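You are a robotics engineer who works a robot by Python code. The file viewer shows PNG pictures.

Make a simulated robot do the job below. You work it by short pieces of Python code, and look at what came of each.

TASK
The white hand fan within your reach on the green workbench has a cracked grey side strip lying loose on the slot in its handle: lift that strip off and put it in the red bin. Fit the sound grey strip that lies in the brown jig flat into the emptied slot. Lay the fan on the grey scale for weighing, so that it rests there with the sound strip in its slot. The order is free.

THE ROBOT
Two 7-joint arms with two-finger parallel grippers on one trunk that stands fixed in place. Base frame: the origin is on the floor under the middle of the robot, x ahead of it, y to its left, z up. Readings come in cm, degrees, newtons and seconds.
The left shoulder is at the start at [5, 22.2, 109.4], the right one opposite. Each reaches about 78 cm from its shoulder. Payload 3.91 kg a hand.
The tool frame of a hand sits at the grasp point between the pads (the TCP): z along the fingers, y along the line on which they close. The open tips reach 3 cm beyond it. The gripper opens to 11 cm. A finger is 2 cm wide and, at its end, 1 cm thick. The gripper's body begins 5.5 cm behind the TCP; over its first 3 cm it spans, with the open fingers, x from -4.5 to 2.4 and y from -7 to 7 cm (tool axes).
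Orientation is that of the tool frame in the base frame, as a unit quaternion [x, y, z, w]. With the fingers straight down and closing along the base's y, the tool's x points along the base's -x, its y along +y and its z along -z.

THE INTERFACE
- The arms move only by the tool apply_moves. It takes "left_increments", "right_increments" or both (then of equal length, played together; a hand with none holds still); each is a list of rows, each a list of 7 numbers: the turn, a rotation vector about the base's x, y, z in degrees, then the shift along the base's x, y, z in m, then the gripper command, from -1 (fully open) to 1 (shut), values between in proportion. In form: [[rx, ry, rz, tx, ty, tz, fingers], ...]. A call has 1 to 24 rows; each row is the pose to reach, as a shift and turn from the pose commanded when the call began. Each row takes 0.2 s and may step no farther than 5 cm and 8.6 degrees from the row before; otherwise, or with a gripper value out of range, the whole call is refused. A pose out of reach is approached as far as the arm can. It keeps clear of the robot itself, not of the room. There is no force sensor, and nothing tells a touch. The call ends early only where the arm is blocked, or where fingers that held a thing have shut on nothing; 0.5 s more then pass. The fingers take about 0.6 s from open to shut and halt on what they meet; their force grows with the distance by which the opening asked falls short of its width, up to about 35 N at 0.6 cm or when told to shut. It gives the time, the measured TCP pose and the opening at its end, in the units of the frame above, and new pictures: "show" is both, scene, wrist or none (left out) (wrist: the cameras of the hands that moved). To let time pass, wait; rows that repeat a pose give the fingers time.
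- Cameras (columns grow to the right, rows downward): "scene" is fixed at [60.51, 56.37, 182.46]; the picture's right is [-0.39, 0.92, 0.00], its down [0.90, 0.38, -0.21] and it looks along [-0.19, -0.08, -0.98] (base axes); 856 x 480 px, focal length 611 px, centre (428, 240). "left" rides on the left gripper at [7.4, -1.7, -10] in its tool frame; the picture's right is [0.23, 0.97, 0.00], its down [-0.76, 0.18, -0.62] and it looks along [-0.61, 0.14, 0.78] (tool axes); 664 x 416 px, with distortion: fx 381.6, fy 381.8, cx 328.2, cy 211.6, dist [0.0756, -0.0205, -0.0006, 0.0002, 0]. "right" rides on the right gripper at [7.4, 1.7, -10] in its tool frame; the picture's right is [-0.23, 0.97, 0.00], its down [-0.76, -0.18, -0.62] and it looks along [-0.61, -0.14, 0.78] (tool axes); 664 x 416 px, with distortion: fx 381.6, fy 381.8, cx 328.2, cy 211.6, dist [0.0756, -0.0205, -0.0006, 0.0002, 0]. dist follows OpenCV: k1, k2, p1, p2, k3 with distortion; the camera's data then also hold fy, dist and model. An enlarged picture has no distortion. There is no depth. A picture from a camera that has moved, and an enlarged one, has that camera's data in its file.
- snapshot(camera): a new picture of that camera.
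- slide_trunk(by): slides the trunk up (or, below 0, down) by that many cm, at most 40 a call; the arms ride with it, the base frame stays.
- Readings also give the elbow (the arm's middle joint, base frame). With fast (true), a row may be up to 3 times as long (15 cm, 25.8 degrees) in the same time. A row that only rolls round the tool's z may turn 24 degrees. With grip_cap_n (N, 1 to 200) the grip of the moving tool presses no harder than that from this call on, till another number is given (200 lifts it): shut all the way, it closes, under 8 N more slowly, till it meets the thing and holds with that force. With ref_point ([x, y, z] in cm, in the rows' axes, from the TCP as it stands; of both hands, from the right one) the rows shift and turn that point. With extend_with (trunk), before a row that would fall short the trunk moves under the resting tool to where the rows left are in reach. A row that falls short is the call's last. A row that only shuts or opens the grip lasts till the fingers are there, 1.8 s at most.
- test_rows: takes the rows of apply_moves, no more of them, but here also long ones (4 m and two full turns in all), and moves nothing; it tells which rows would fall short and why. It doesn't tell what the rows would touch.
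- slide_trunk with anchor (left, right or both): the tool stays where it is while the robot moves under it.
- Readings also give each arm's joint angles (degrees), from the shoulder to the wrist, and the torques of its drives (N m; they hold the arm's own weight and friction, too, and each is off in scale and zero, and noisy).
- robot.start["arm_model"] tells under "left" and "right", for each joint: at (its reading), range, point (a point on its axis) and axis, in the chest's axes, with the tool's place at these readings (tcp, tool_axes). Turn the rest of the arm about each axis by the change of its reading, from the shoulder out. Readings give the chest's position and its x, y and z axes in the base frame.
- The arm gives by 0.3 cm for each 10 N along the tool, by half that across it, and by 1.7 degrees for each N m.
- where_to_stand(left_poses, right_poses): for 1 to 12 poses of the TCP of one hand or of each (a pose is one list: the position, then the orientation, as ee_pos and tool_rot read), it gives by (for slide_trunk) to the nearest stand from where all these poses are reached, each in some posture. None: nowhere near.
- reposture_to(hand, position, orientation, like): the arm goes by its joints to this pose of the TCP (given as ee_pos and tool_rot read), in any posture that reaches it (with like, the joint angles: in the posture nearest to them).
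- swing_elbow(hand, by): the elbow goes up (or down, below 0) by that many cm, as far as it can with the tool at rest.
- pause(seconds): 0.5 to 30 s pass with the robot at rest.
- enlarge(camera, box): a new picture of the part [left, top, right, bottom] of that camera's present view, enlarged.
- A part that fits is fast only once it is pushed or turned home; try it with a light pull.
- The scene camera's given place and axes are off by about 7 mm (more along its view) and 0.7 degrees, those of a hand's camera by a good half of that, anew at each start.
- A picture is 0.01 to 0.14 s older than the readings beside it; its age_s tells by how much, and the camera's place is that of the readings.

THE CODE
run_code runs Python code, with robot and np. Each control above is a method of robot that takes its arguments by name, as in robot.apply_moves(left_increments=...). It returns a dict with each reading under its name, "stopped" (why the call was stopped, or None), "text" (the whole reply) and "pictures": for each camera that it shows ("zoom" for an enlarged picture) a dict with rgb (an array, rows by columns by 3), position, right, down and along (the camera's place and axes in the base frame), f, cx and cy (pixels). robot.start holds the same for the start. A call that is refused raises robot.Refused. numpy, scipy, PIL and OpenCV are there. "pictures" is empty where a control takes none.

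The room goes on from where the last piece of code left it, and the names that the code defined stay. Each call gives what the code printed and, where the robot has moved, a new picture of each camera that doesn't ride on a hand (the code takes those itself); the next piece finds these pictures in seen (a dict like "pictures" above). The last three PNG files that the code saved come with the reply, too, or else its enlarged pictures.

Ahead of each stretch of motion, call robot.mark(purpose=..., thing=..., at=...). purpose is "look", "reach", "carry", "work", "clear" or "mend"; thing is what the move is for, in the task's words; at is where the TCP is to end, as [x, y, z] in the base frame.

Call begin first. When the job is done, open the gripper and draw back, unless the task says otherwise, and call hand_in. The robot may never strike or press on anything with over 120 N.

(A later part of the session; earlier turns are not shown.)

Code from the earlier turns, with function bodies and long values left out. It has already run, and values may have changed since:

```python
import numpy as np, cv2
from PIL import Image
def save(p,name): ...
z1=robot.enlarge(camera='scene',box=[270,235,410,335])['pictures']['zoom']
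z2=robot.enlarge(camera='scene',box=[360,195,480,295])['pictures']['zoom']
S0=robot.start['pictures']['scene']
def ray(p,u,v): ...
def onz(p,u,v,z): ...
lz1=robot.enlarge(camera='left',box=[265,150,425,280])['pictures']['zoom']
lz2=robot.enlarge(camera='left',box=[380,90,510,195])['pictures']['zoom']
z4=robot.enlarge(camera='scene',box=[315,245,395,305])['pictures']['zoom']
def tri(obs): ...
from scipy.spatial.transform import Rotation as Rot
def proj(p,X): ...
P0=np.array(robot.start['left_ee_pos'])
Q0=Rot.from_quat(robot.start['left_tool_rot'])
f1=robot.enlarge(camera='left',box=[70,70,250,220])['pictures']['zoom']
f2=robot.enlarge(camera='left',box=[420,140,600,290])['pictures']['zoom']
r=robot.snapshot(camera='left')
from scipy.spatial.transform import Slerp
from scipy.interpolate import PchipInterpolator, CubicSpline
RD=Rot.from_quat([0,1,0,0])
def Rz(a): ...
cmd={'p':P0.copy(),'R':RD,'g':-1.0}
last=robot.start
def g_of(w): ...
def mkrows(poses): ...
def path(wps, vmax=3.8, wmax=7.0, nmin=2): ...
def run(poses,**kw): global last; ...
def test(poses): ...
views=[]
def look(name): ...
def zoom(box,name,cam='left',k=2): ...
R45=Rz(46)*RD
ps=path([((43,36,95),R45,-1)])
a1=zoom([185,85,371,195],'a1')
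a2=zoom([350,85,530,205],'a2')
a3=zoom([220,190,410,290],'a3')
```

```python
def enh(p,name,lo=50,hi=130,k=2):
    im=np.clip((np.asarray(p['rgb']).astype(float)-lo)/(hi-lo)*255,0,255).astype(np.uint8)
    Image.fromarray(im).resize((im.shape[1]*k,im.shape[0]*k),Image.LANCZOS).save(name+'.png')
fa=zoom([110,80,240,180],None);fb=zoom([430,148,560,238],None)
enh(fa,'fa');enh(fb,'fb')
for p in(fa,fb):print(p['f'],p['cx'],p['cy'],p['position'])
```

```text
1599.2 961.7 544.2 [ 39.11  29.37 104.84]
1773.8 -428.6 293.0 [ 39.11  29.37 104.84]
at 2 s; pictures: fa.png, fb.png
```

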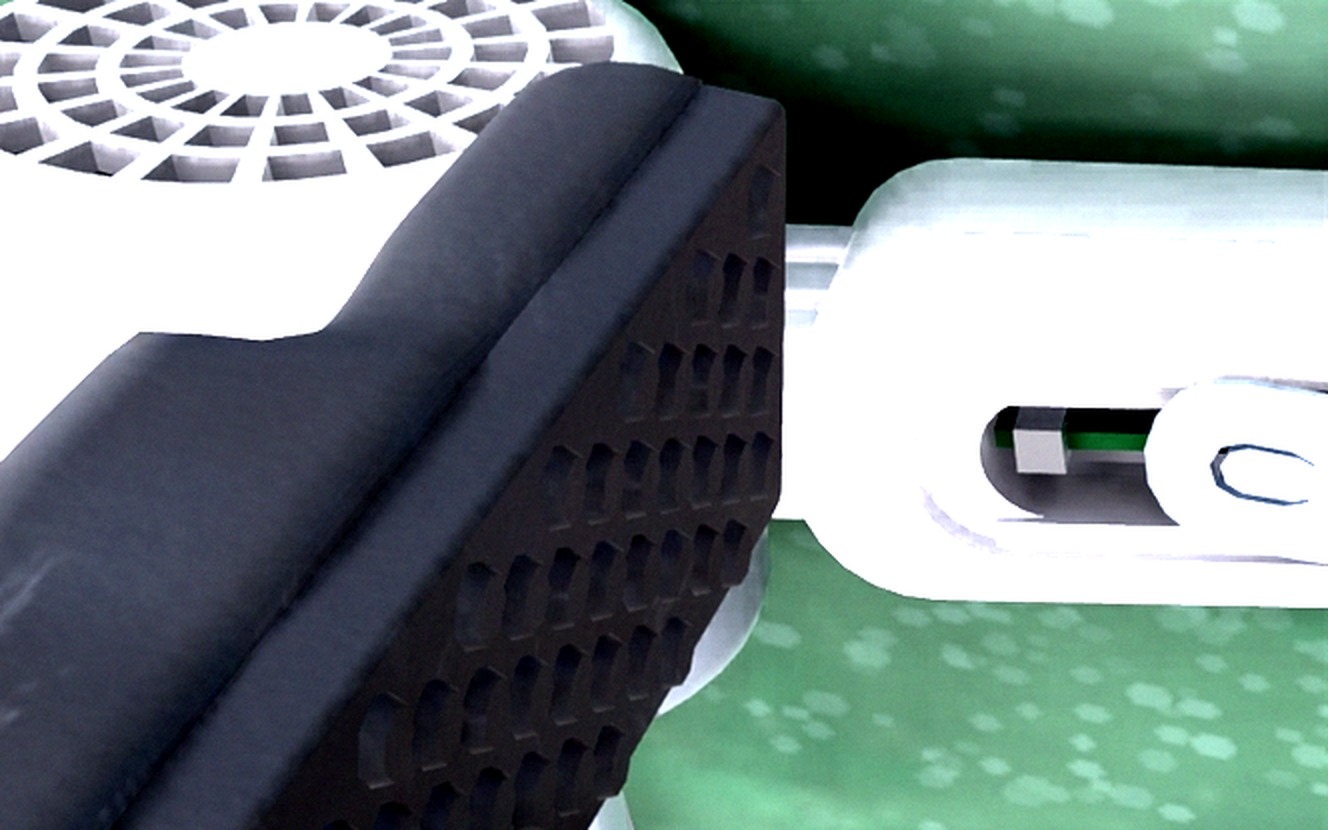

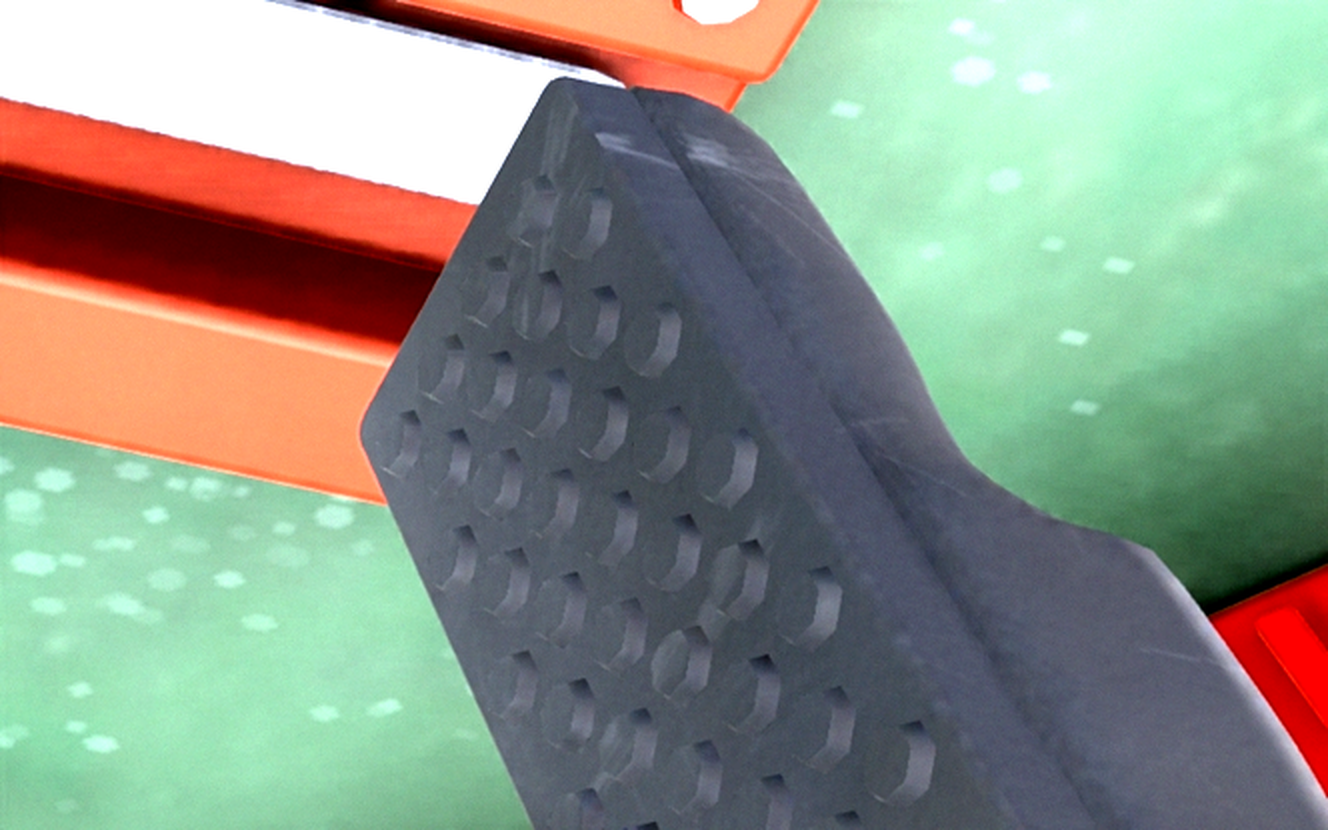

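```python
from scipy.optimize import least_squares
def nrm(p,u,v,k=1):
    u=(u+0.5)/k;v=(v+0.5)/k
    return np.array([(u-p['cx'])/p['f'],(v-p['cy'])/p['f']])
def camR(p):
    return Rot.from_matrix(np.c_[p['right'],p['down'],p['along']])
TC0=np.array([7.41,-1.74,-9.96]);RC0=Rot.from_matrix(np.array([[.2277,.9737,0],[-.7613,.178,-.6235],[-.6071,.1419,.7818]]).T)
OBS={}  # name -> list of (view, xy, sigma)
def add(view,p,k,d,s=1.5):
    for n,(u,v) in d.items(): OBS.setdefault(n,{})[view]=(nrm(p,u,v,k),max(s/k/p['f'],2.5e-4))
add('S',z2,1,dict(rivA=(341,199),rivB=(520.5,127.5),rivC=(393,325.5),rivD=(574,252),shole=(399.5,258)),1)
add('S',z4,1,dict(chole=(403,224),ca=(501,223),cb=(626,104),c1=(520,182),c2=(558,175),c3=(575,142),c4=(610,136),pin=(166,378.5),sq=(271,314)),1.5)
add('S',z1,1,dict(paper2=(49,427),d1=(677,410),d2=(834,348),d3=(702,474)),1)
add('v0',lz2,1,dict(rivA=(217,241),rivB=(436.5,131),rivC=(279.5,354),shole=(274.5,257)),1)
add('v0',lz1,1,dict(chole=(364.5,190),ca=(413,181),cb=(470,117),pin=(262,252.5),sq=(304,222),paper2=(63,303),d1=(524,263),d2=(646,211),d3=(544,295)),1)
add('v1',a1,2,dict(chole=(586,421),ca=(761,516),c1=(841,472),c2=(913,498),c3=(982,463),c4=(1045,487),cb=(1114,453),sq=(261,378)),2)
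add('v1',a2,2,dict(rivA=(491,281),rivB=(1084,423),rivC=(330,659),shole=(483,434)),2)
add('v1',a3,2,dict(d1=(490,304),d2=(919,385),d3=(458,431)),2)
FING=[(nrm(fa,785,103,2),1,-1,10.97),(nrm(fa,779,512,2),-1,-1,10.97),(nrm(fb,558,72,2),1,1,10.97),(nrm(fb,356,430,2),-1,1,10.97)]
PLANE={}
def bundle(verbose=True,sp=0.05,sr=0.06,fz=0.05):
    global TC,RC,POSE,PT
    vs=[v for v in views if any(v['name'] in o for o in OBS.values())];vn=[v['name'] for v in vs]
    names=[n for n in OBS if len(OBS[n])>1]
    def prior(v):
        Rt=camR(v['pic'])*RC0.inv();Pt=v['pic']['position']-Rt.apply(TC0)
        return (Pt+v['P'])/2,Rot.concatenate([Rt,v['Q']]).mean()
    pr=[prior(v) for v in vs]
    def cams(x):
        tc=TC0+x[0:3];rc=Rot.from_rotvec(x[3:6],degrees=True)*RC0
        C={'S':(S0['position']+x[6:9],(Rot.from_rotvec(x[9:12],degrees=True)*camR(S0)).as_matrix())};T={}
        for i,n in enumerate(vn):
            P=pr[i][0]+x[15+6*i:18+6*i];Q=Rot.from_rotvec(x[18+6*i:21+6*i],degrees=True)*pr[i][1]
            C[n]=(P+Q.apply(tc),(Q*rc).as_matrix());T[n]=(P,Q)
        return tc,rc,C,T
    n0=15+6*len(vn);x0=np.zeros(n0+3*len(names));_,_,C,_=cams(x0)
    for j,n in enumerate(names):
        A=np.zeros((3,3));b=np.zeros(3)
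        for w,(xy,s) in OBS[n].items():
            d=C[w][1]@np.r_[xy,1];d/=np.linalg.norm(d);M=np.eye(3)-np.outer(d,d);A+=M;b+=M@C[w][0]
        x0[n0+3*j:n0+3*j+3]=np.linalg.solve(A,b)
    byv={w:[(j,)+OBS[n][w] for j,n in enumerate(names) if w in OBS[n]] for w in C}
    byv={w:(np.array([a[0] for a in l]),np.array([a[1] for a in l]),np.array([a[2] for a in l])) for w,l in byv.items() if l}
    def res(x):
        tc,rc,C,T=cams(x);X=x[n0:].reshape(-1,3)
        r=[x[0:3]/0.35,x[3:6]/0.4,x[6:9]/0.7,x[9:12]/0.6,[x[12]/0.1,x[13]/0.04,x[14]/fz]]
        for i in range(len(vn)): r+= [x[15+6*i:18+6*i]/sp,x[18+6*i:21+6*i]/sr]
        for xy,sx,sy,w in FING:
            c=rc.inv().apply(np.array([sx*(1+x[12]),sy*(w/2+0.04+x[13]),3+x[14]])-tc);r.append((c[:2]/c[2]-xy)/0.0012)
        for w,(j,xy,s) in byv.items():
            c=(X[j]-C[w][0])@C[w][1];r.append(((c[:,:2]/c[:,2:]-xy)/s[:,None]).ravel())
        return np.concatenate(r)
    so=least_squares(res,x0,loss='soft_l1',f_scale=2);x=so.x
    sd=np.sqrt(np.diag(np.linalg.inv(so.jac.T@so.jac)))
    global CAM
    TC,RC,CAM,POSE=cams(x);PT=dict(zip(names,x[n0:].reshape(-1,3)))
    if verbose:
        print('rms',np.sqrt(np.mean(so.fun**2)).round(2),'max',np.abs(so.fun).max().round(1))
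        print('handeye',x[:6].round(3),sd[:6].round(3));print('scene',x[6:12].round(2),'finger',x[12:15].round(3))
        for i,n in enumerate(vn): print(n,x[15+6*i:21+6*i].round(3),'P-cmd',(POSE[n][0]-vs[i]['cp']).round(3),(POSE[n][1]*vs[i]['cR'].inv()).as_rotvec(degrees=True).round(2))
        for j,n in enumerate(names):
            if not n.startswith('_'): print(n,PT[n].round(2),sd[n0+3*j:n0+3*j+3].round(2))
bundle()
def rayc(view,p,u,v,k=1):
    o,R=CAM[view];d=R@np.r_[nrm(p,u,v,k),1];return o,d/np.linalg.norm(d)
def onpl(view,p,u,v,k,X0,n=(0,0,1)):
    o,d=rayc(view,p,u,v,k);n=np.array(n,float)
    if np.isscalar(X0): X0=np.array([0,0,X0])
    return o+d*((X0-o)@n)/(d@n)
```

```text
rms 0.31 max 1.1
handeye [-0.318 -0.254 -0.159  0.128  0.004  0.142] [0.071 0.047 0.101 0.148 0.177 0.111]
scene [-0.11 -0.   -0.05  0.06  0.24 -0.22] finger [-0.02   0.013  0.003]
v0 [-0.018  0.011 -0.02  -0.017  0.025  0.02 ] P-cmd [-0.012 -0.041 -0.017] [-0.02  0.04  0.05]
v1 [ 0.019 -0.01   0.02   0.017 -0.011 -0.011] P-cmd [ 0.055 -0.106 -0.054] [0.13 0.02 0.01]
rivA [40.74 43.58 78.94] [0.07 0.09 0.18]
rivB [35.79 48.56 78.92] [0.07 0.1  0.17]
rivC [44.29 47.13 78.9 ] [0.08 0.11 0.19]
shole [41.66 46.22 77.34] [0.08 0.1  0.19]
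chole [50.09 38.46 80.49] [0.09 0.09 0.19]
ca [49.26 40.33 80.34] [0.09 0.1  0.19]
cb [45.86 41.71 80.03] [0.08 0.09 0.19]
c1 [48.3  40.35 80.28] [0.08 0.09 0.19]
c2 [47.85 41.02 80.22] [0.08 0.1  0.19]
c3 [47.04 41.06 80.16] [0.08 0.09 0.19]
c4 [46.65 41.67 80.09] [0.08 0.1  0.19]
pin [54.95 35.12 79.92] [0.11 0.1  0.22]
sq [52.86 36.58 79.92] [0.1  0.09 0.2 ]
paper2 [63.82 26.84 76.04] [0.16 0.11 0.28]
d1 [54.67 47.61 77.69] [0.1  0.12 0.21]
d2 [50.47 51.92 77.62] [0.09 0.13 0.21]
d3 [56.39 49.31 77.68] [0.11 0.13 0.22]
at 2 s; pictures: none, as the robot has not moved
```

```python
def unit(v): v=np.array(v,float);return v/np.linalg.norm(v)
def hd(a): return np.array([np.cos(np.radians(a)),np.sin(np.radians(a)),0])
def ang(v): return np.degrees(np.arctan2(v[1],v[0]))
nf=unit(np.array([0,0,1])+np.tan(np.radians(4.8))*hd(144))
Xc=PT['c1']
e1=onpl('v1',a1,354,378,2,Xc,nf);e2=onpl('v1',a1,1242,526,2,Xc,nf)
print(e1,e2,(e1+e2)/2,np.linalg.norm(e2-e1),ang(e2-e1))
e1s=onpl('S',z4,301,263,1,Xc,nf);e2s=onpl('S',z4,708,108,1,Xc,nf)
print(e1s,e2s,(e1s+e2s)/2,np.linalg.norm(e2s-e1s),ang(e2s-e1s))
a=onpl('v1',a1,430,460,2,Xc,nf);b=onpl('v1',a1,1150,586,2,Xc,nf);print('edge',ang(b-a))
c=onpl('v1',a1,450,322,2,Xc,nf);print('width',np.linalg.norm(np.cross(c-a,unit(b-a))))
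Xs=Xc-0.2*nf
s1=onpl('v1',a1,139,390,2,Xs,nf);s2=onpl('v1',a1,1082,415,2,Xs,nf);print('slot',s1,s2,(s1+s2)/2,np.linalg.norm(s2-s1),ang(s2-s1))
zb=zoom([480,120,650,310],'zb','scene',1)
print(zb['f'],zb['cx'],zb['cy'])
o,d=rayc('v0',f2,1090,458,2);print([ (o+d*(z-o[2])/d[2]).round(1) for z in(84,86,88,90)])
```

```text
[51.67371079 36.84431768 80.68505052] [45.16113238 43.20825189 79.92850895] [48.41742158 40.02628478 80.30677974] 9.13705046502778 135.66138304357347
[51.69218079 36.86058865 80.68550219] [45.25391279 43.34344707 79.92813907] [48.47304679 40.10201786 80.30682063] 9.168006713883006 134.80227473585467
edge 134.7726655104132
width 1.5479891061126043
slot [53.58411989 35.86428324 80.66250263] [45.96115254 41.24456329 79.87907764] [49.77263621 38.55442327 80.27079013] 9.36326862236124 144.78560812415049
1543.5 81.9 303.2
[array([43. , 65.8, 84. ]), array([41.8, 63.7, 86. ]), array([40.5, 61.7, 88. ]), array([39.3, 59.6, 90. ])]
at 2 s; pictures: zb.png
```

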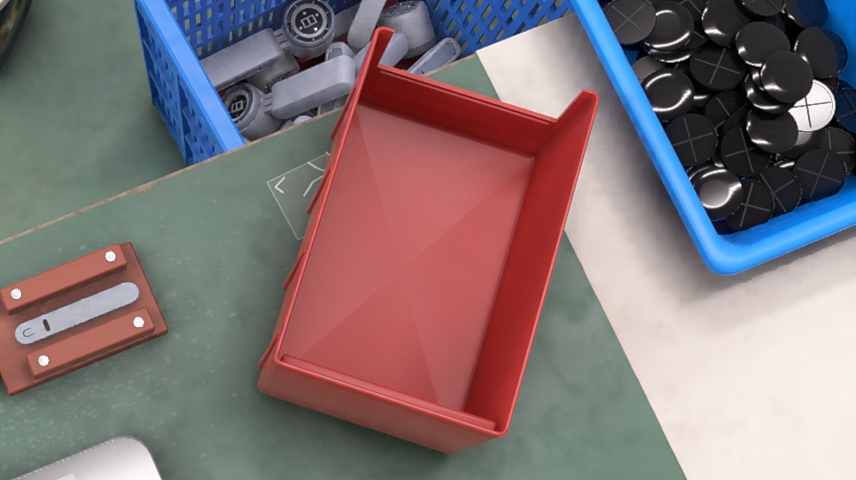

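```python
def frame(ydir,n):
    z=-unit(n);y=unit(np.array(ydir)-z*(np.array(ydir)@z));return Rot.from_matrix(np.c_[np.cross(y,z),y,z])
Cc=np.array([48.44,40.06,80.3]);Rc_=frame(hd(135),nf)
robot.mark(purpose='reach',thing='cracked grey side strip',at=list(map(float,Cc+2.8*nf)))
run(path([(Cc+4.8*nf,Rc_,-1)],vmax=3.0))
V2=look('v2')
b1=zoom([170,60,340,180],'b1');b2=zoom([310,80,490,200],'b2')
```

```text
stopped None t 4.1 cmd [48.12 40.3  85.08] pos [48.03, 40.2, 84.89] rot err [ 0.08  0.02 -0.  ] w 10.97
 q [-57.4, 128.1, 26.8, 84.1, -60.8, 54.1, -122.8] tq [12.71, 4.06, 3.82, -2.23, 0.01, -0.15, 0.04] chest [0.01, -0.05, 109.5]
at 4 s; pictures: scene, v2.png, b1.png, b2.png
```

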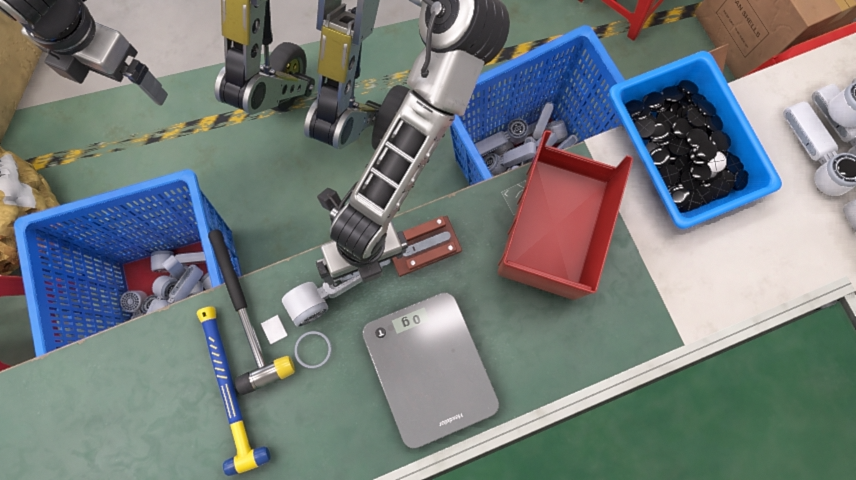

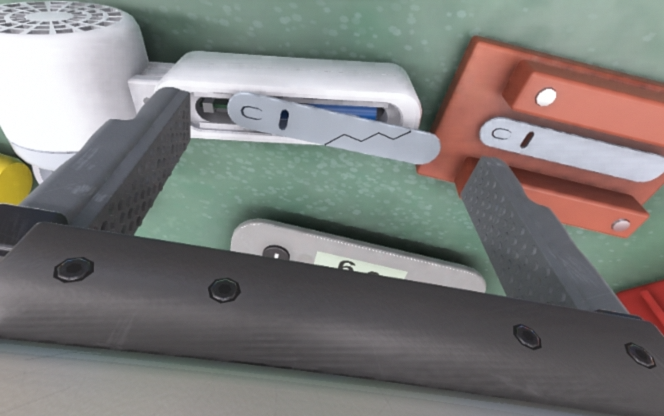

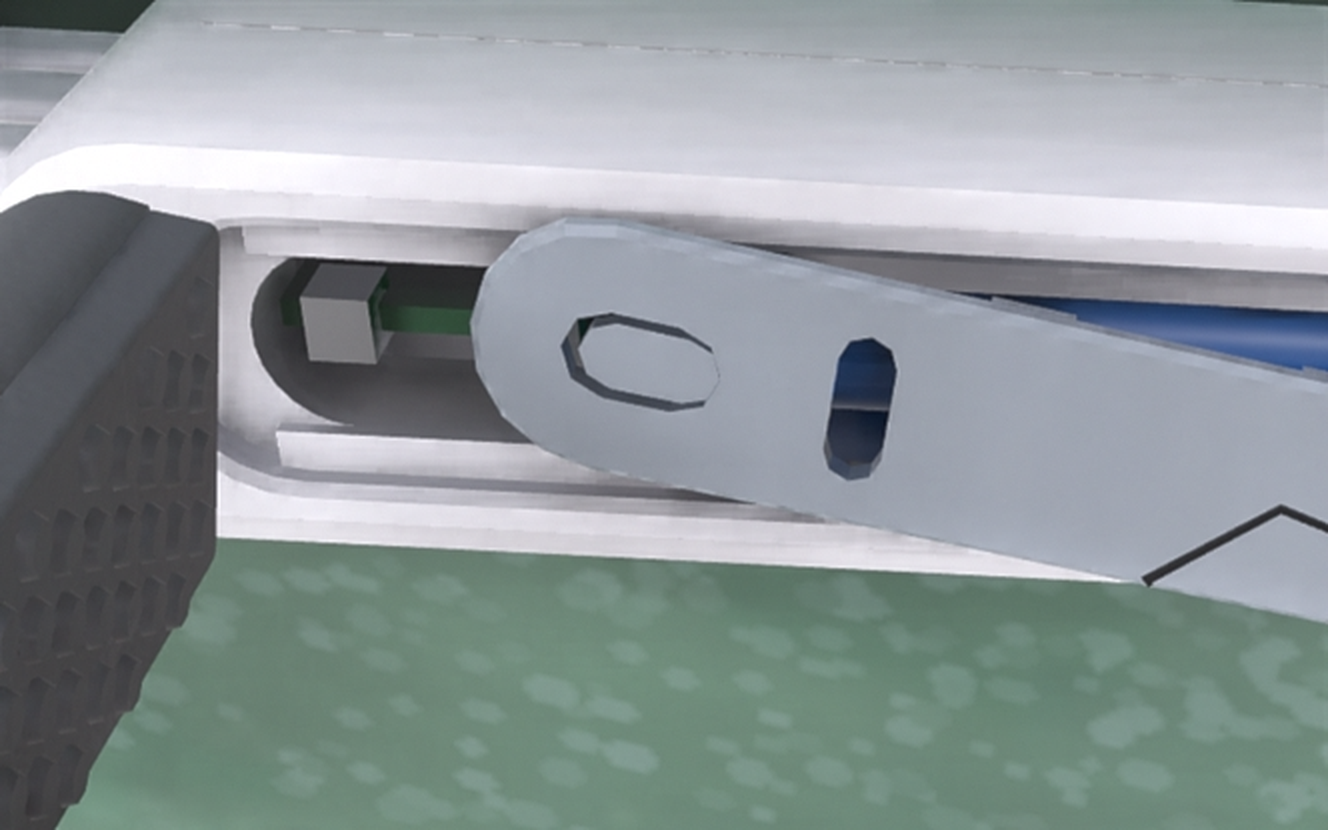

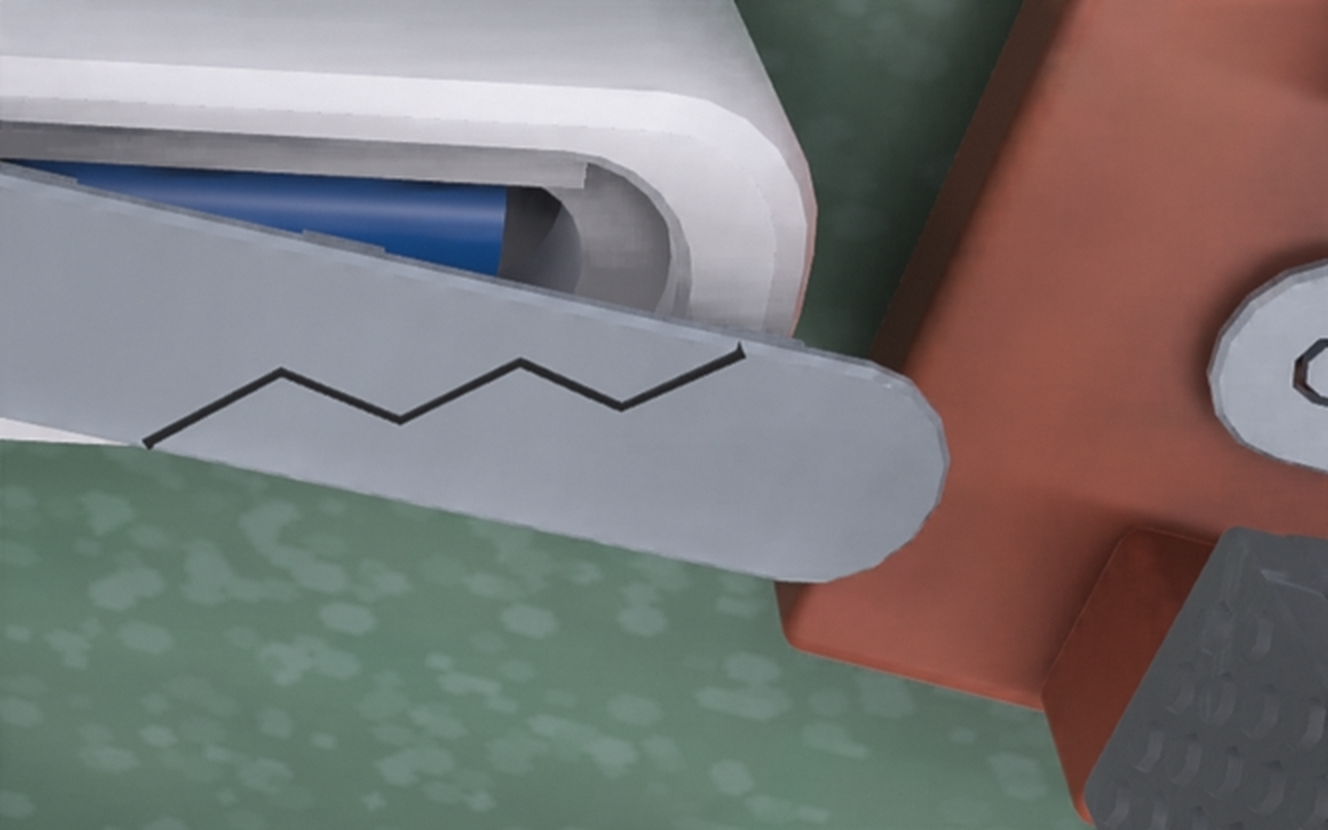

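```python
b3=zoom([470,75,640,175],'b3');b4=zoom([540,140,664,245],'b4');b5=zoom([250,225,420,290],'b5')
```

```text
at 4 s; pictures: b3.png, b4.png, b5.png
```

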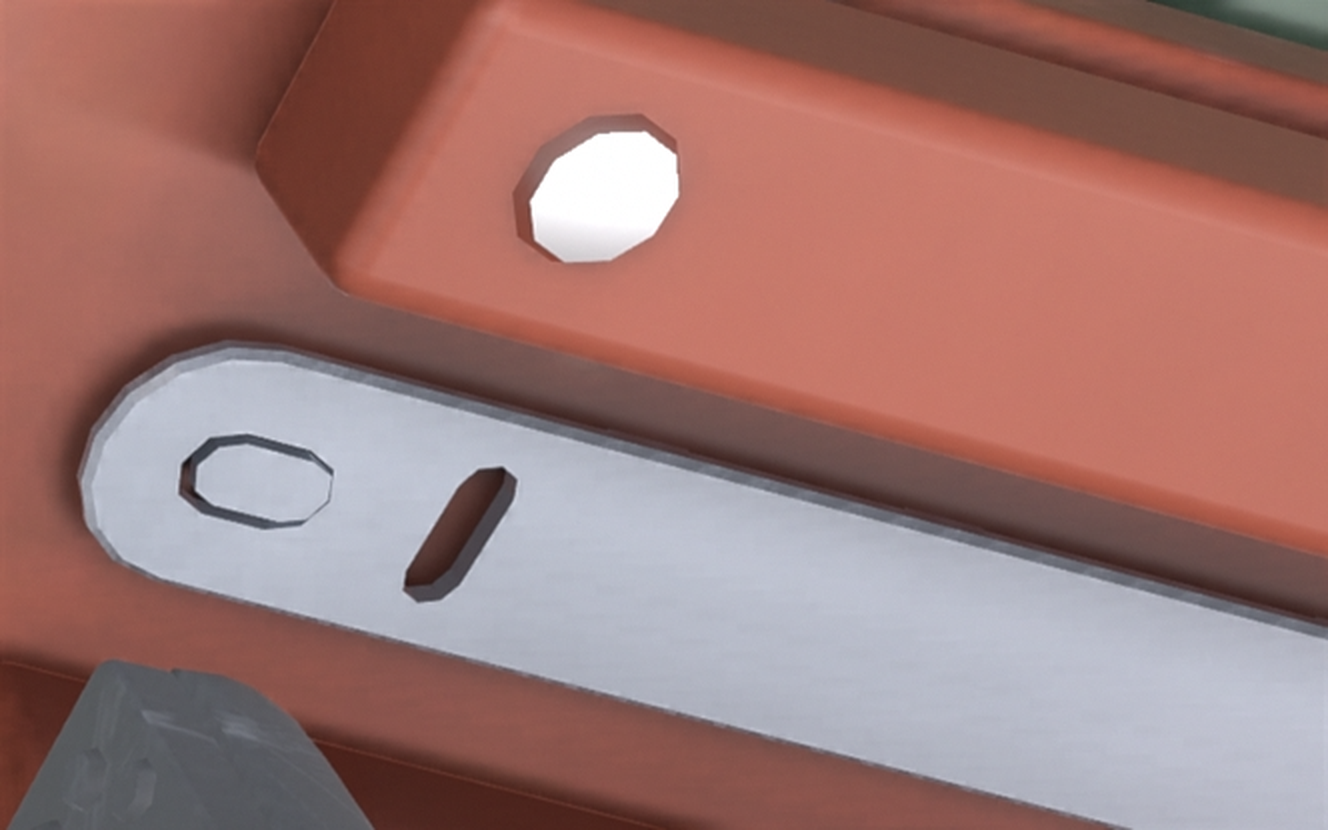

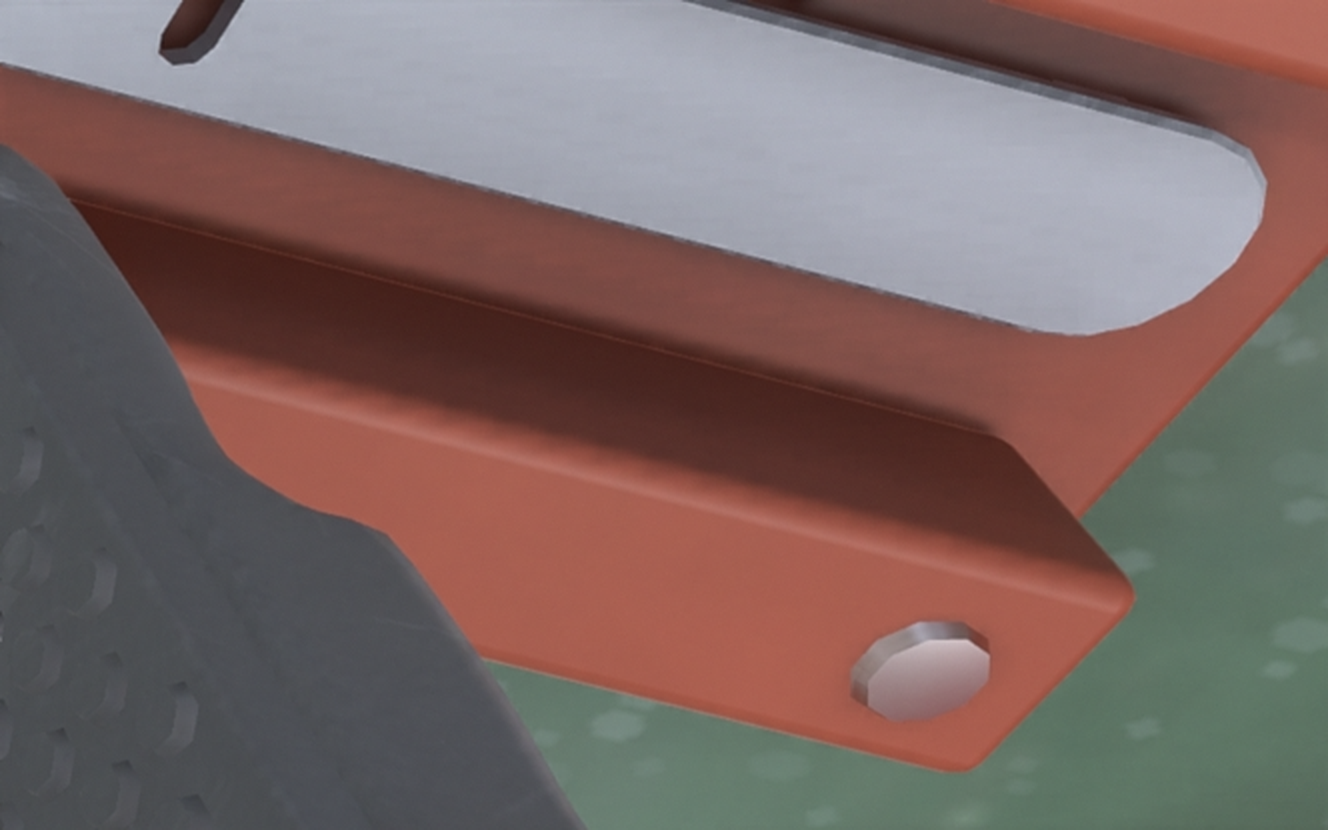

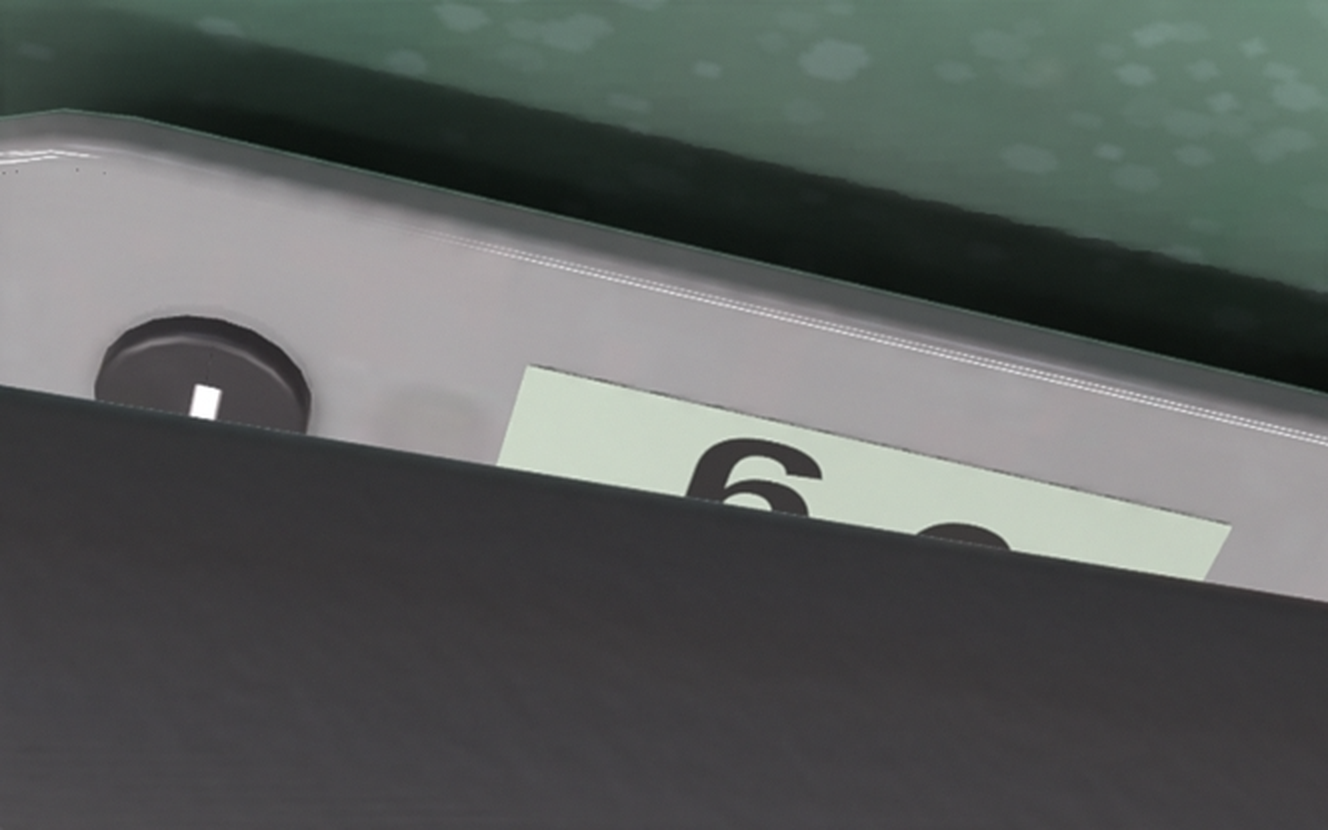

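```python
add('v2',b1,2,dict(chole=(860,408.5),sq=(339,330),rail1=(277,431)),2)
add('v2',b2,2,dict(ca=(146,444),c1=(281,372),c2=(400,420),c3=(521,362),c4=(622,407),cb=(743,353),rail2=(584,188),cend2=(946,467)),2)
add('v2',b3,2,dict(rivA=(604.5,196.5),shole=(460,535),sU=(179,487)),2)
add('v2',b4,2,dict(rivD=(928.5,680)),2)
add('v2',b5,2,dict(d1=(527,366),d2=(1231,525)),2)
add('v1',a1,2,dict(rail1=(223,439),rail2=(1015,358),cend2=(1240,529)),3)
add('v1',a2,2,dict(rivA=(491.5,282),rivB=(1085,424),rivC=(330,660),sU=(341,412)),2)
bundle()
P2,Q2=POSE['v2']
def tool(view,X): return POSE[view][1].inv().apply(np.array(X)-POSE[view][0])
for n in('chole','ca','c1','c2','c3','c4','cb','rail1','rail2','sq'):print(n,tool('v2',PT[n]).round(3))
A=np.array([PT[n] for n in('ca','c1','c2','c3','c4','cb','chole')]);nn=np.linalg.svd(A-A.mean(0))[2][2];nn*=np.sign(nn[2]);print('n',nn,nf,Q2.inv().apply(nn))
Xc=A.mean(0)
e1=onpl('v2',b1,477,329,2,Xc,nn);e2=onpl('v2',b2,946,467,2,Xc,nn)
print(tool('v2',e1),tool('v2',e2),np.linalg.norm(e2-e1))
```

```text
rms 0.44 max 3.8
handeye [-0.357 -0.249 -0.163  0.14   0.149  0.147] [0.062 0.037 0.099 0.121 0.133 0.097]
scene [-0.   -0.02 -0.06  0.06  0.31 -0.24] finger [-0.022  0.007  0.005]
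v0 [-0.018  0.004 -0.016 -0.025  0.023  0.008] P-cmd [-0.011 -0.047 -0.013] [-0.03  0.04  0.04]
v1 [-0.015 -0.019 -0.012  0.02   0.003 -0.031] P-cmd [ 0.021 -0.114 -0.086] [ 0.13  0.04 -0.01]
v2 [ 0.035  0.014  0.029 -0.003 -0.004  0.032] P-cmd [-0.034 -0.098 -0.199] [ 0.13 -0.01  0.09]
rivA [40.69 43.58 78.88] [0.05 0.07 0.13]
rivB [35.73 48.56 78.86] [0.06 0.07 0.13]
rivC [44.24 47.13 78.81] [0.06 0.08 0.14]
rivD [39.28 52.1  78.85] [0.06 0.09 0.13]
shole [41.61 46.21 77.27] [0.05 0.07 0.14]
chole [50.05 38.45 80.39] [0.06 0.06 0.14]
ca [49.22 40.32 80.25] [0.06 0.07 0.14]
cb [45.82 41.7  79.95] [0.05 0.07 0.14]
c1 [48.26 40.33 80.19] [0.06 0.07 0.14]
c2 [47.8  41.   80.12] [0.06 0.07 0.14]
c3 [46.99 41.05 80.06] [0.06 0.07 0.14]
c4 [46.6  41.66 79.99] [0.05 0.07 0.14]
pin [54.91 35.09 79.82] [0.08 0.07 0.17]
sq [52.82 36.57 79.82] [0.07 0.06 0.15]
paper2 [63.78 26.81 75.91] [0.12 0.09 0.21]
d1 [54.64 47.59 77.58] [0.07 0.09 0.15]
d2 [50.44 51.91 77.49] [0.06 0.09 0.15]
d3 [56.36 49.3  77.55] [0.08 0.09 0.16]
rail1 [53.49 36.84 80.05] [0.15 0.08 0.25]
rail2 [46.25 40.46 79.49] [0.08 0.14 0.34]
cend2 [45.05 42.97 80.05] [0.06 0.16 0.28]
sU [42.92 45.1  77.27] [0.05 0.12 0.2 ]
chole [-0.083 -2.254  4.689]
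ca [-0.823 -0.345  4.693]
c1 [-0.149  0.351  4.683]
c2 [-0.303  1.149  4.689]
c3 [0.239 1.756 4.691]
c4 [0.082 2.466 4.71 ]
cb [0.605 3.057 4.696]
rail1 [-1.366 -5.788  5.337]
rail2 [1.183 1.916 5.238]
sq [-0.701 -5.484  5.541]
n [-0.06856912  0.05000817  0.99639222] [-0.0676968   0.0491846   0.99649286] [-0.00180621  0.00265595 -0.99999484]
[-0.08895657 -4.50489021  4.67880499] [0.14905687 4.57716994 4.7024967 ] 9.085209316797508
at 4 s; pictures: none, as the robot has not moved
```

```python
a=tool('v2',onpl('v2',b1,600,470,2,Xc,nn));b=tool('v2',onpl('v2',b2,780,579,2,Xc,nn));print(a,b)
a=tool('v2',onpl('v2',b1,640,240,2,Xc,nn));b=tool('v2',onpl('v2',b2,850,371,2,Xc,nn));print(a,b)
tgt=cmd['p']+cmd['R'].apply([0.0,0.04,1.95])
robot.mark(purpose='reach',thing='cracked grey side strip',at=list(map(float,tgt)))
run(path([(tgt,cmd['R'],g_of(10.2))],vmax=2.0))
V3=look('v3')
c1=zoom([170,70,340,190],'c1');c2=zoom([320,100,510,225],'c2')
```

```text
[-0.82773631 -3.72036719  4.68222306] [-0.85487305  3.86064084  4.70240694]
[ 0.6604583  -3.63537863  4.67976077] [0.63568034 3.73866809 4.69939072]
stopped None t 5.0 cmd [48.22 40.23 83.14] pos [48.16, 40.15, 83.11] rot err [ 0.12 -0.09  0.  ] w 10.13
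 q [-60.7, 128.9, 27.2, 82.8, -60.6, 51.7, -123.1] tq [11.88, 3.38, 3.72, -2.1, 0.08, -0.26, -0.06] chest [-0.01, -0.06, 109.5]
at 5 s; pictures: scene, v3.png, c1.png, c2.png
```

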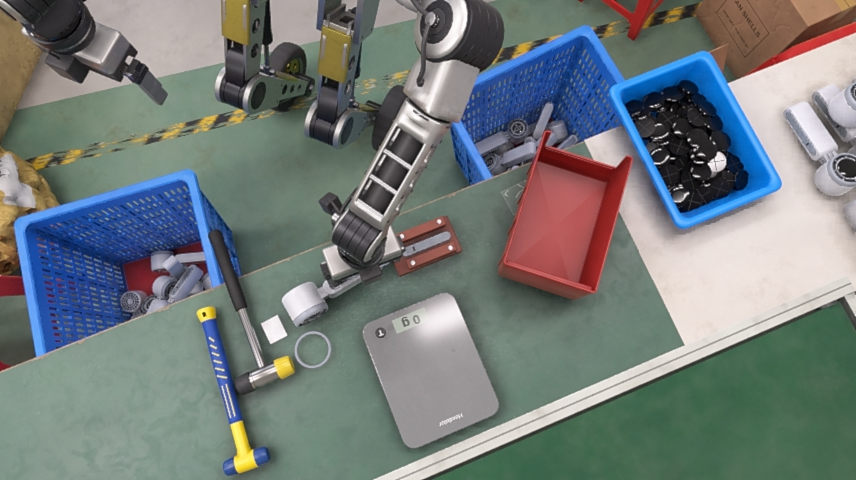

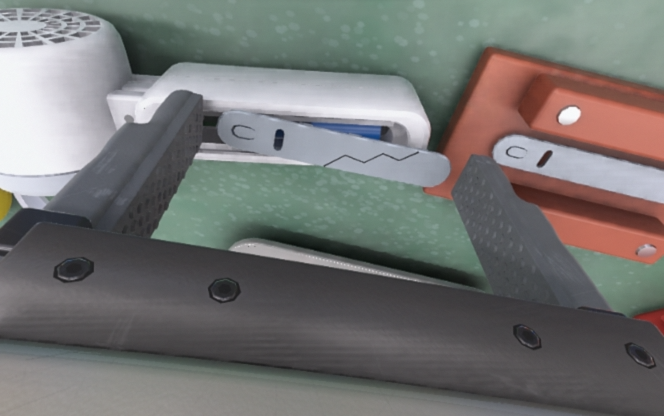

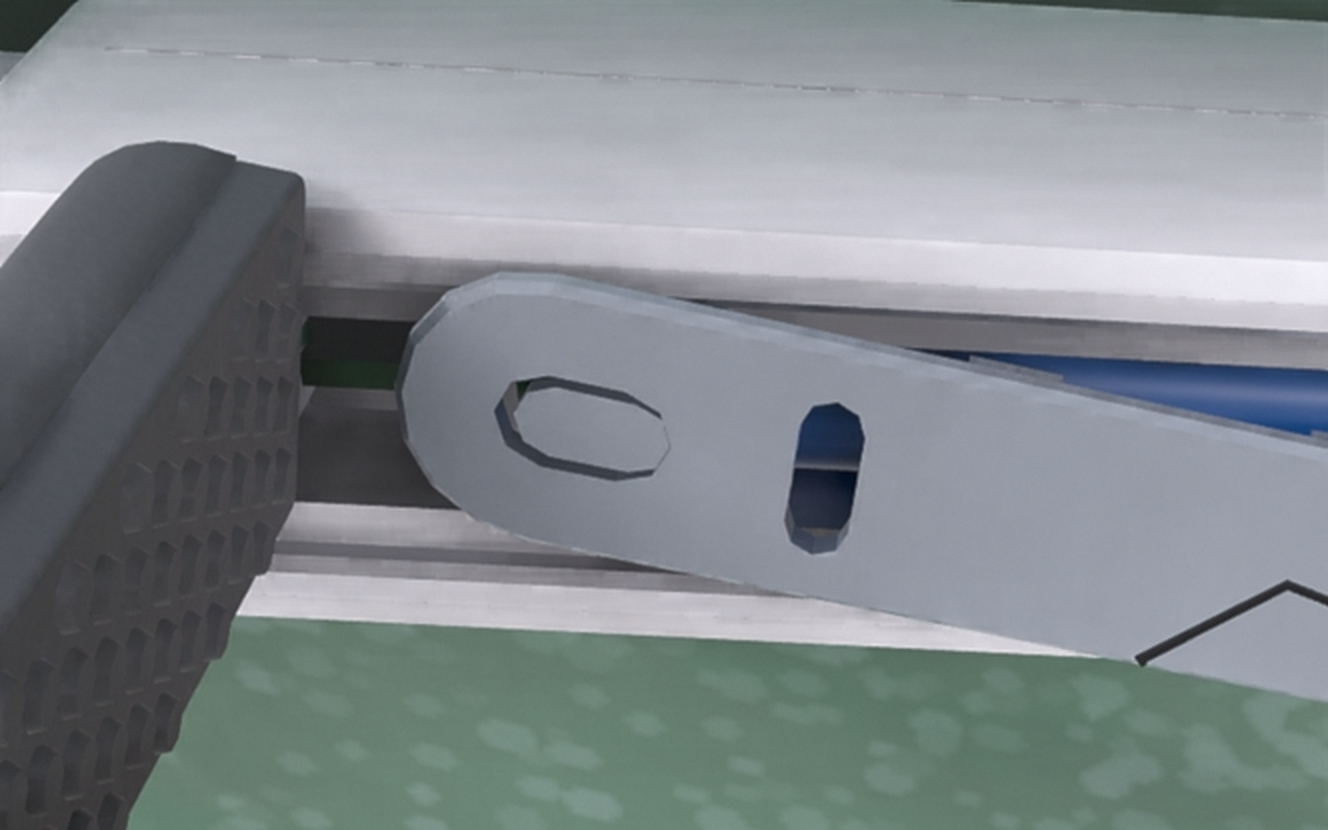

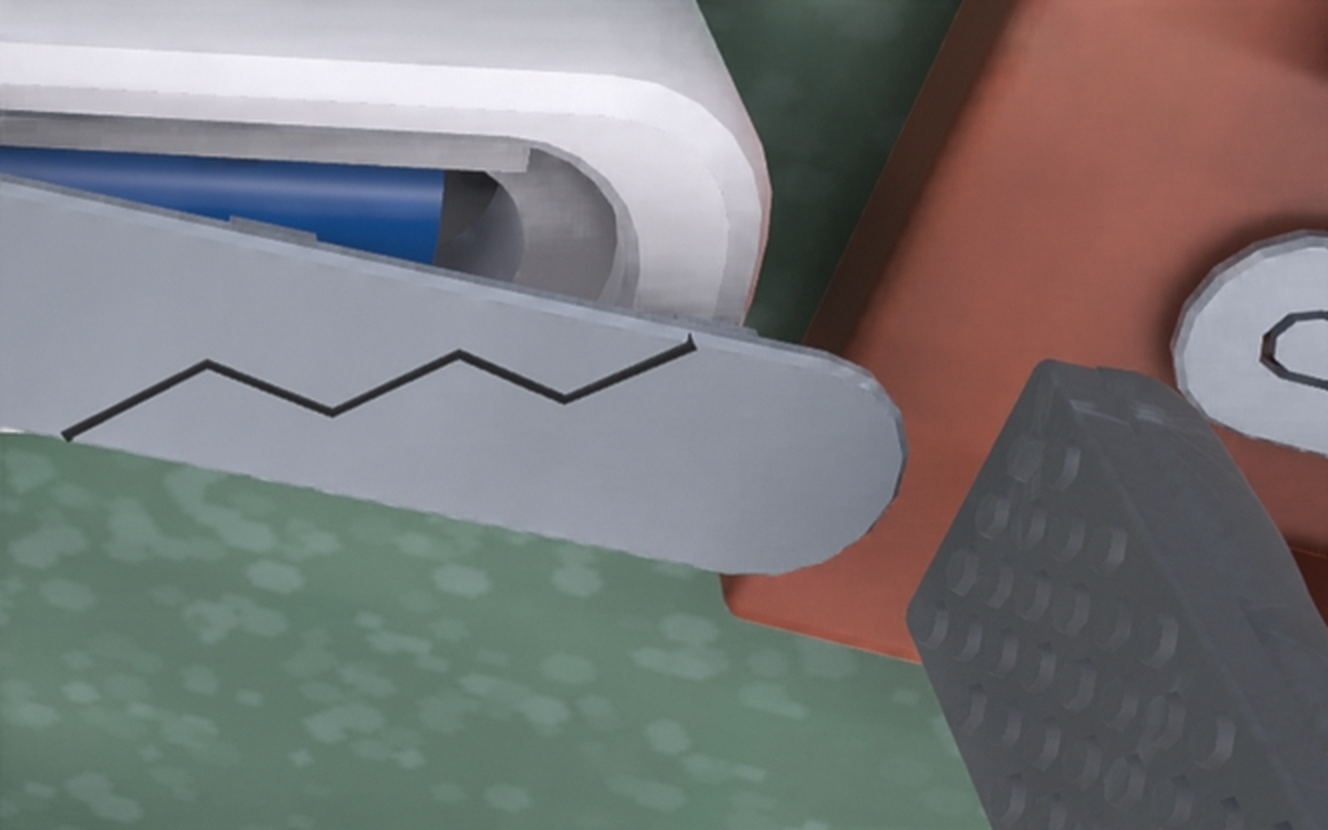

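```python
add('v3',c1,2,dict(chole=(825,478)),2)
add('v3',c2,2,dict(ca=(65,437),c1=(207,364),c2=(332,412),c3=(459,354),c4=(565,399),cb=(693,343),rail2=(527,171),sU=(1261,353)),2)
c3=zoom([485,95,655,195],'c3');c4=zoom([560,180,664,275],'c4')
FING+=[(nrm(c1,305,175,2),1,-1,10.13),(nrm(c1,296,503,2),-1,-1,10.13),(nrm(c2,1043,356,2),1,1,10.13),(nrm(c2,903,612,2),-1,1,10.13)]
bundle(False)
for n in('chole','ca','c1','c2','c3','c4','cb','rail1','rail2','sq'):print(n,tool('v3',PT[n]).round(3),tool('v2',PT[n]).round(3))
print(POSE['v3'][0]-cmd['p'],POSE['v2'][0]-views[2]['cp'],TC)
print(V3['position']-V2['position'],views[3]['P']-views[2]['P'],views[3]['cp']-views[2]['cp'],CAM['v3'][0]-CAM['v2'][0])
```

```text
chole [-0.036 -2.281  2.832] [-0.093 -2.251  4.678]
ca [-0.774 -0.374  2.828] [-0.831 -0.345  4.676]
c1 [-0.101  0.32   2.82 ] [-0.158  0.349  4.668]
c2 [-0.253  1.118  2.828] [-0.311  1.148  4.677]
c3 [0.289 1.724 2.828] [0.231 1.754 4.678]
c4 [0.131 2.432 2.85 ] [0.073 2.462 4.7  ]
cb [0.655 3.024 2.84 ] [0.597 3.053 4.691]
rail1 [-1.318 -5.81   3.471] [-1.373 -5.782  5.314]
rail2 [1.239 1.88  3.36 ] [1.181 1.91  5.209]
sq [-0.658 -5.508  3.682] [-0.714 -5.48   5.525]
[ 0.00346648 -0.04689004 -0.06834497] [-0.03637327 -0.09253686 -0.17141114] [  7.04914192  -1.99409225 -10.12079124]
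[ 0.24  0.08 -1.72] [ 0.13 -0.05 -1.78] [ 0.10385195 -0.06769176 -1.9464667 ] [ 0.13732616 -0.01101465 -1.83963867]
at 5 s; pictures: c3.png, c4.png
```

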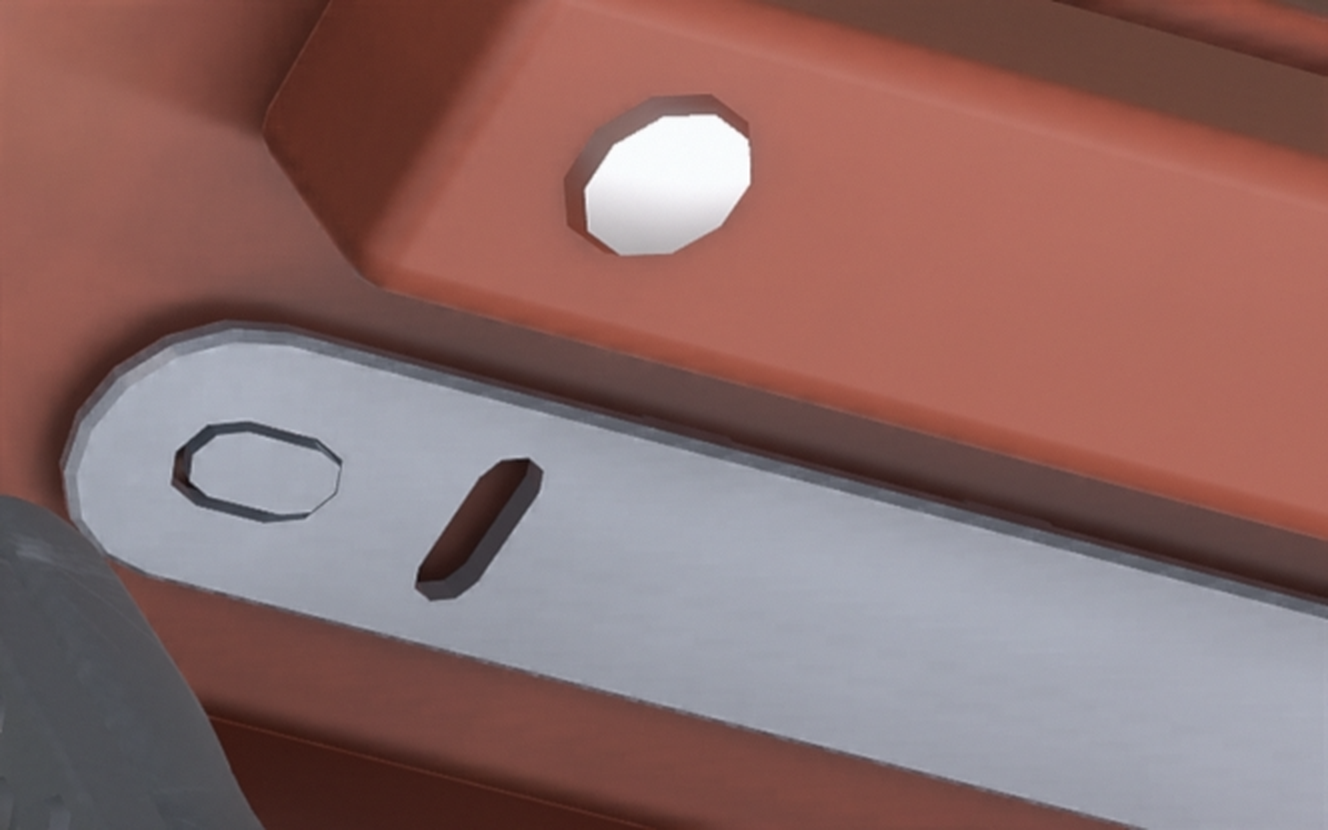

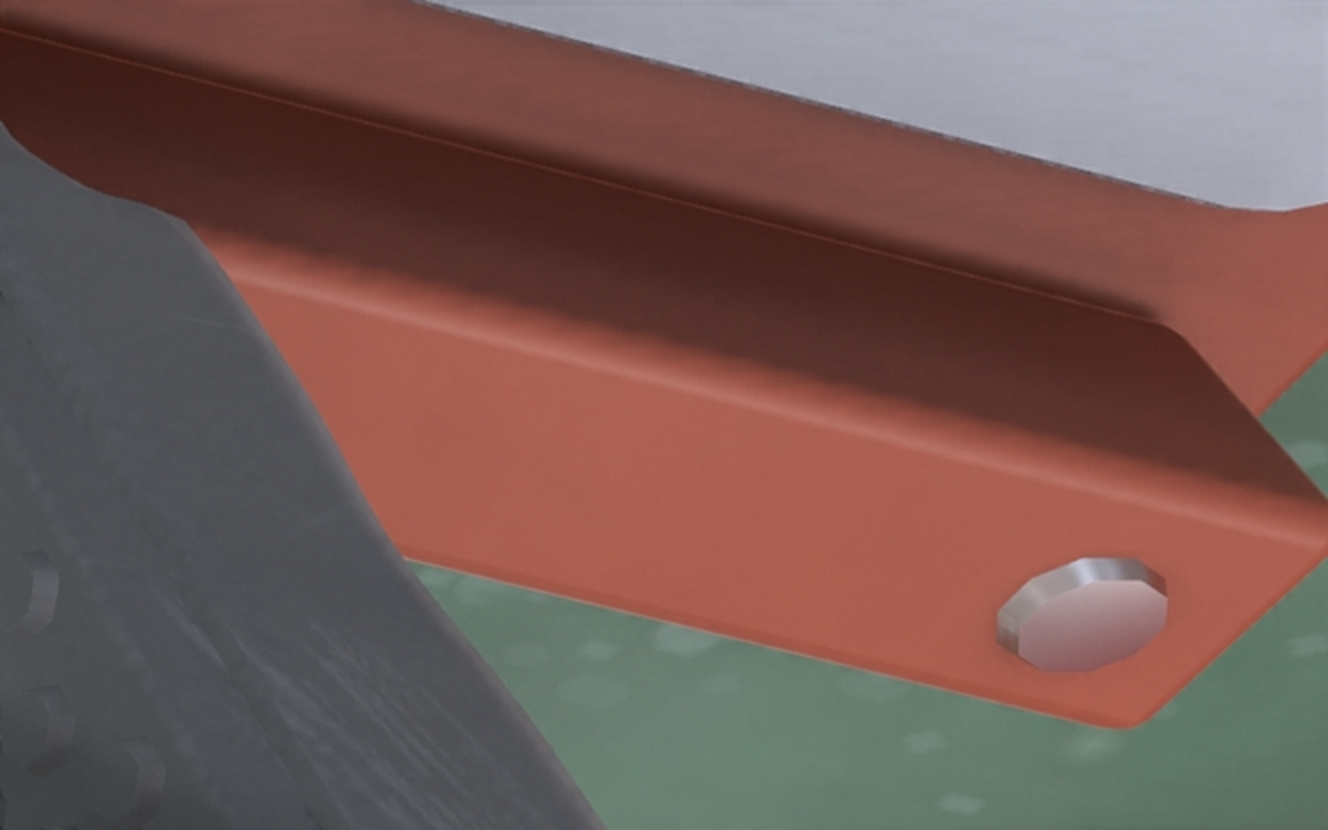

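```python
add('v3',c3,2,dict(rivA=(667.5,185),shole=(479.5,529.5),sU=(171,481)),2)
add('v3',c4,2,dict(rivD=(1092.5,626.5)),2)
tgt=cmd['p']+0.03*nf
robot.mark(purpose='reach',thing='cracked grey side strip',at=list(map(float,tgt)))
run([(tgt,cmd['R'],1.0)],grip_cap_n=6)
V4=look('v4')
d1=zoom([170,70,340,190],'d1');d2=zoom([320,100,510,225],'d2')
```

```text
stopped None t 6.7 cmd [48.22 40.23 83.17] pos [48.11, 40.17, 83.08] rot err [ 0.06 -0.23  0.11] w 8.97
 q [-60.6, 128.7, 27.2, 83.1, -60.7, 51.4, -123.0] tq [11.66, 3.5, 3.5, -1.94, 0.05, -0.06, -0.03] chest [-0.02, -0.06, 109.5]
at 7 s; pictures: scene, v4.png, d1.png, d2.png
```

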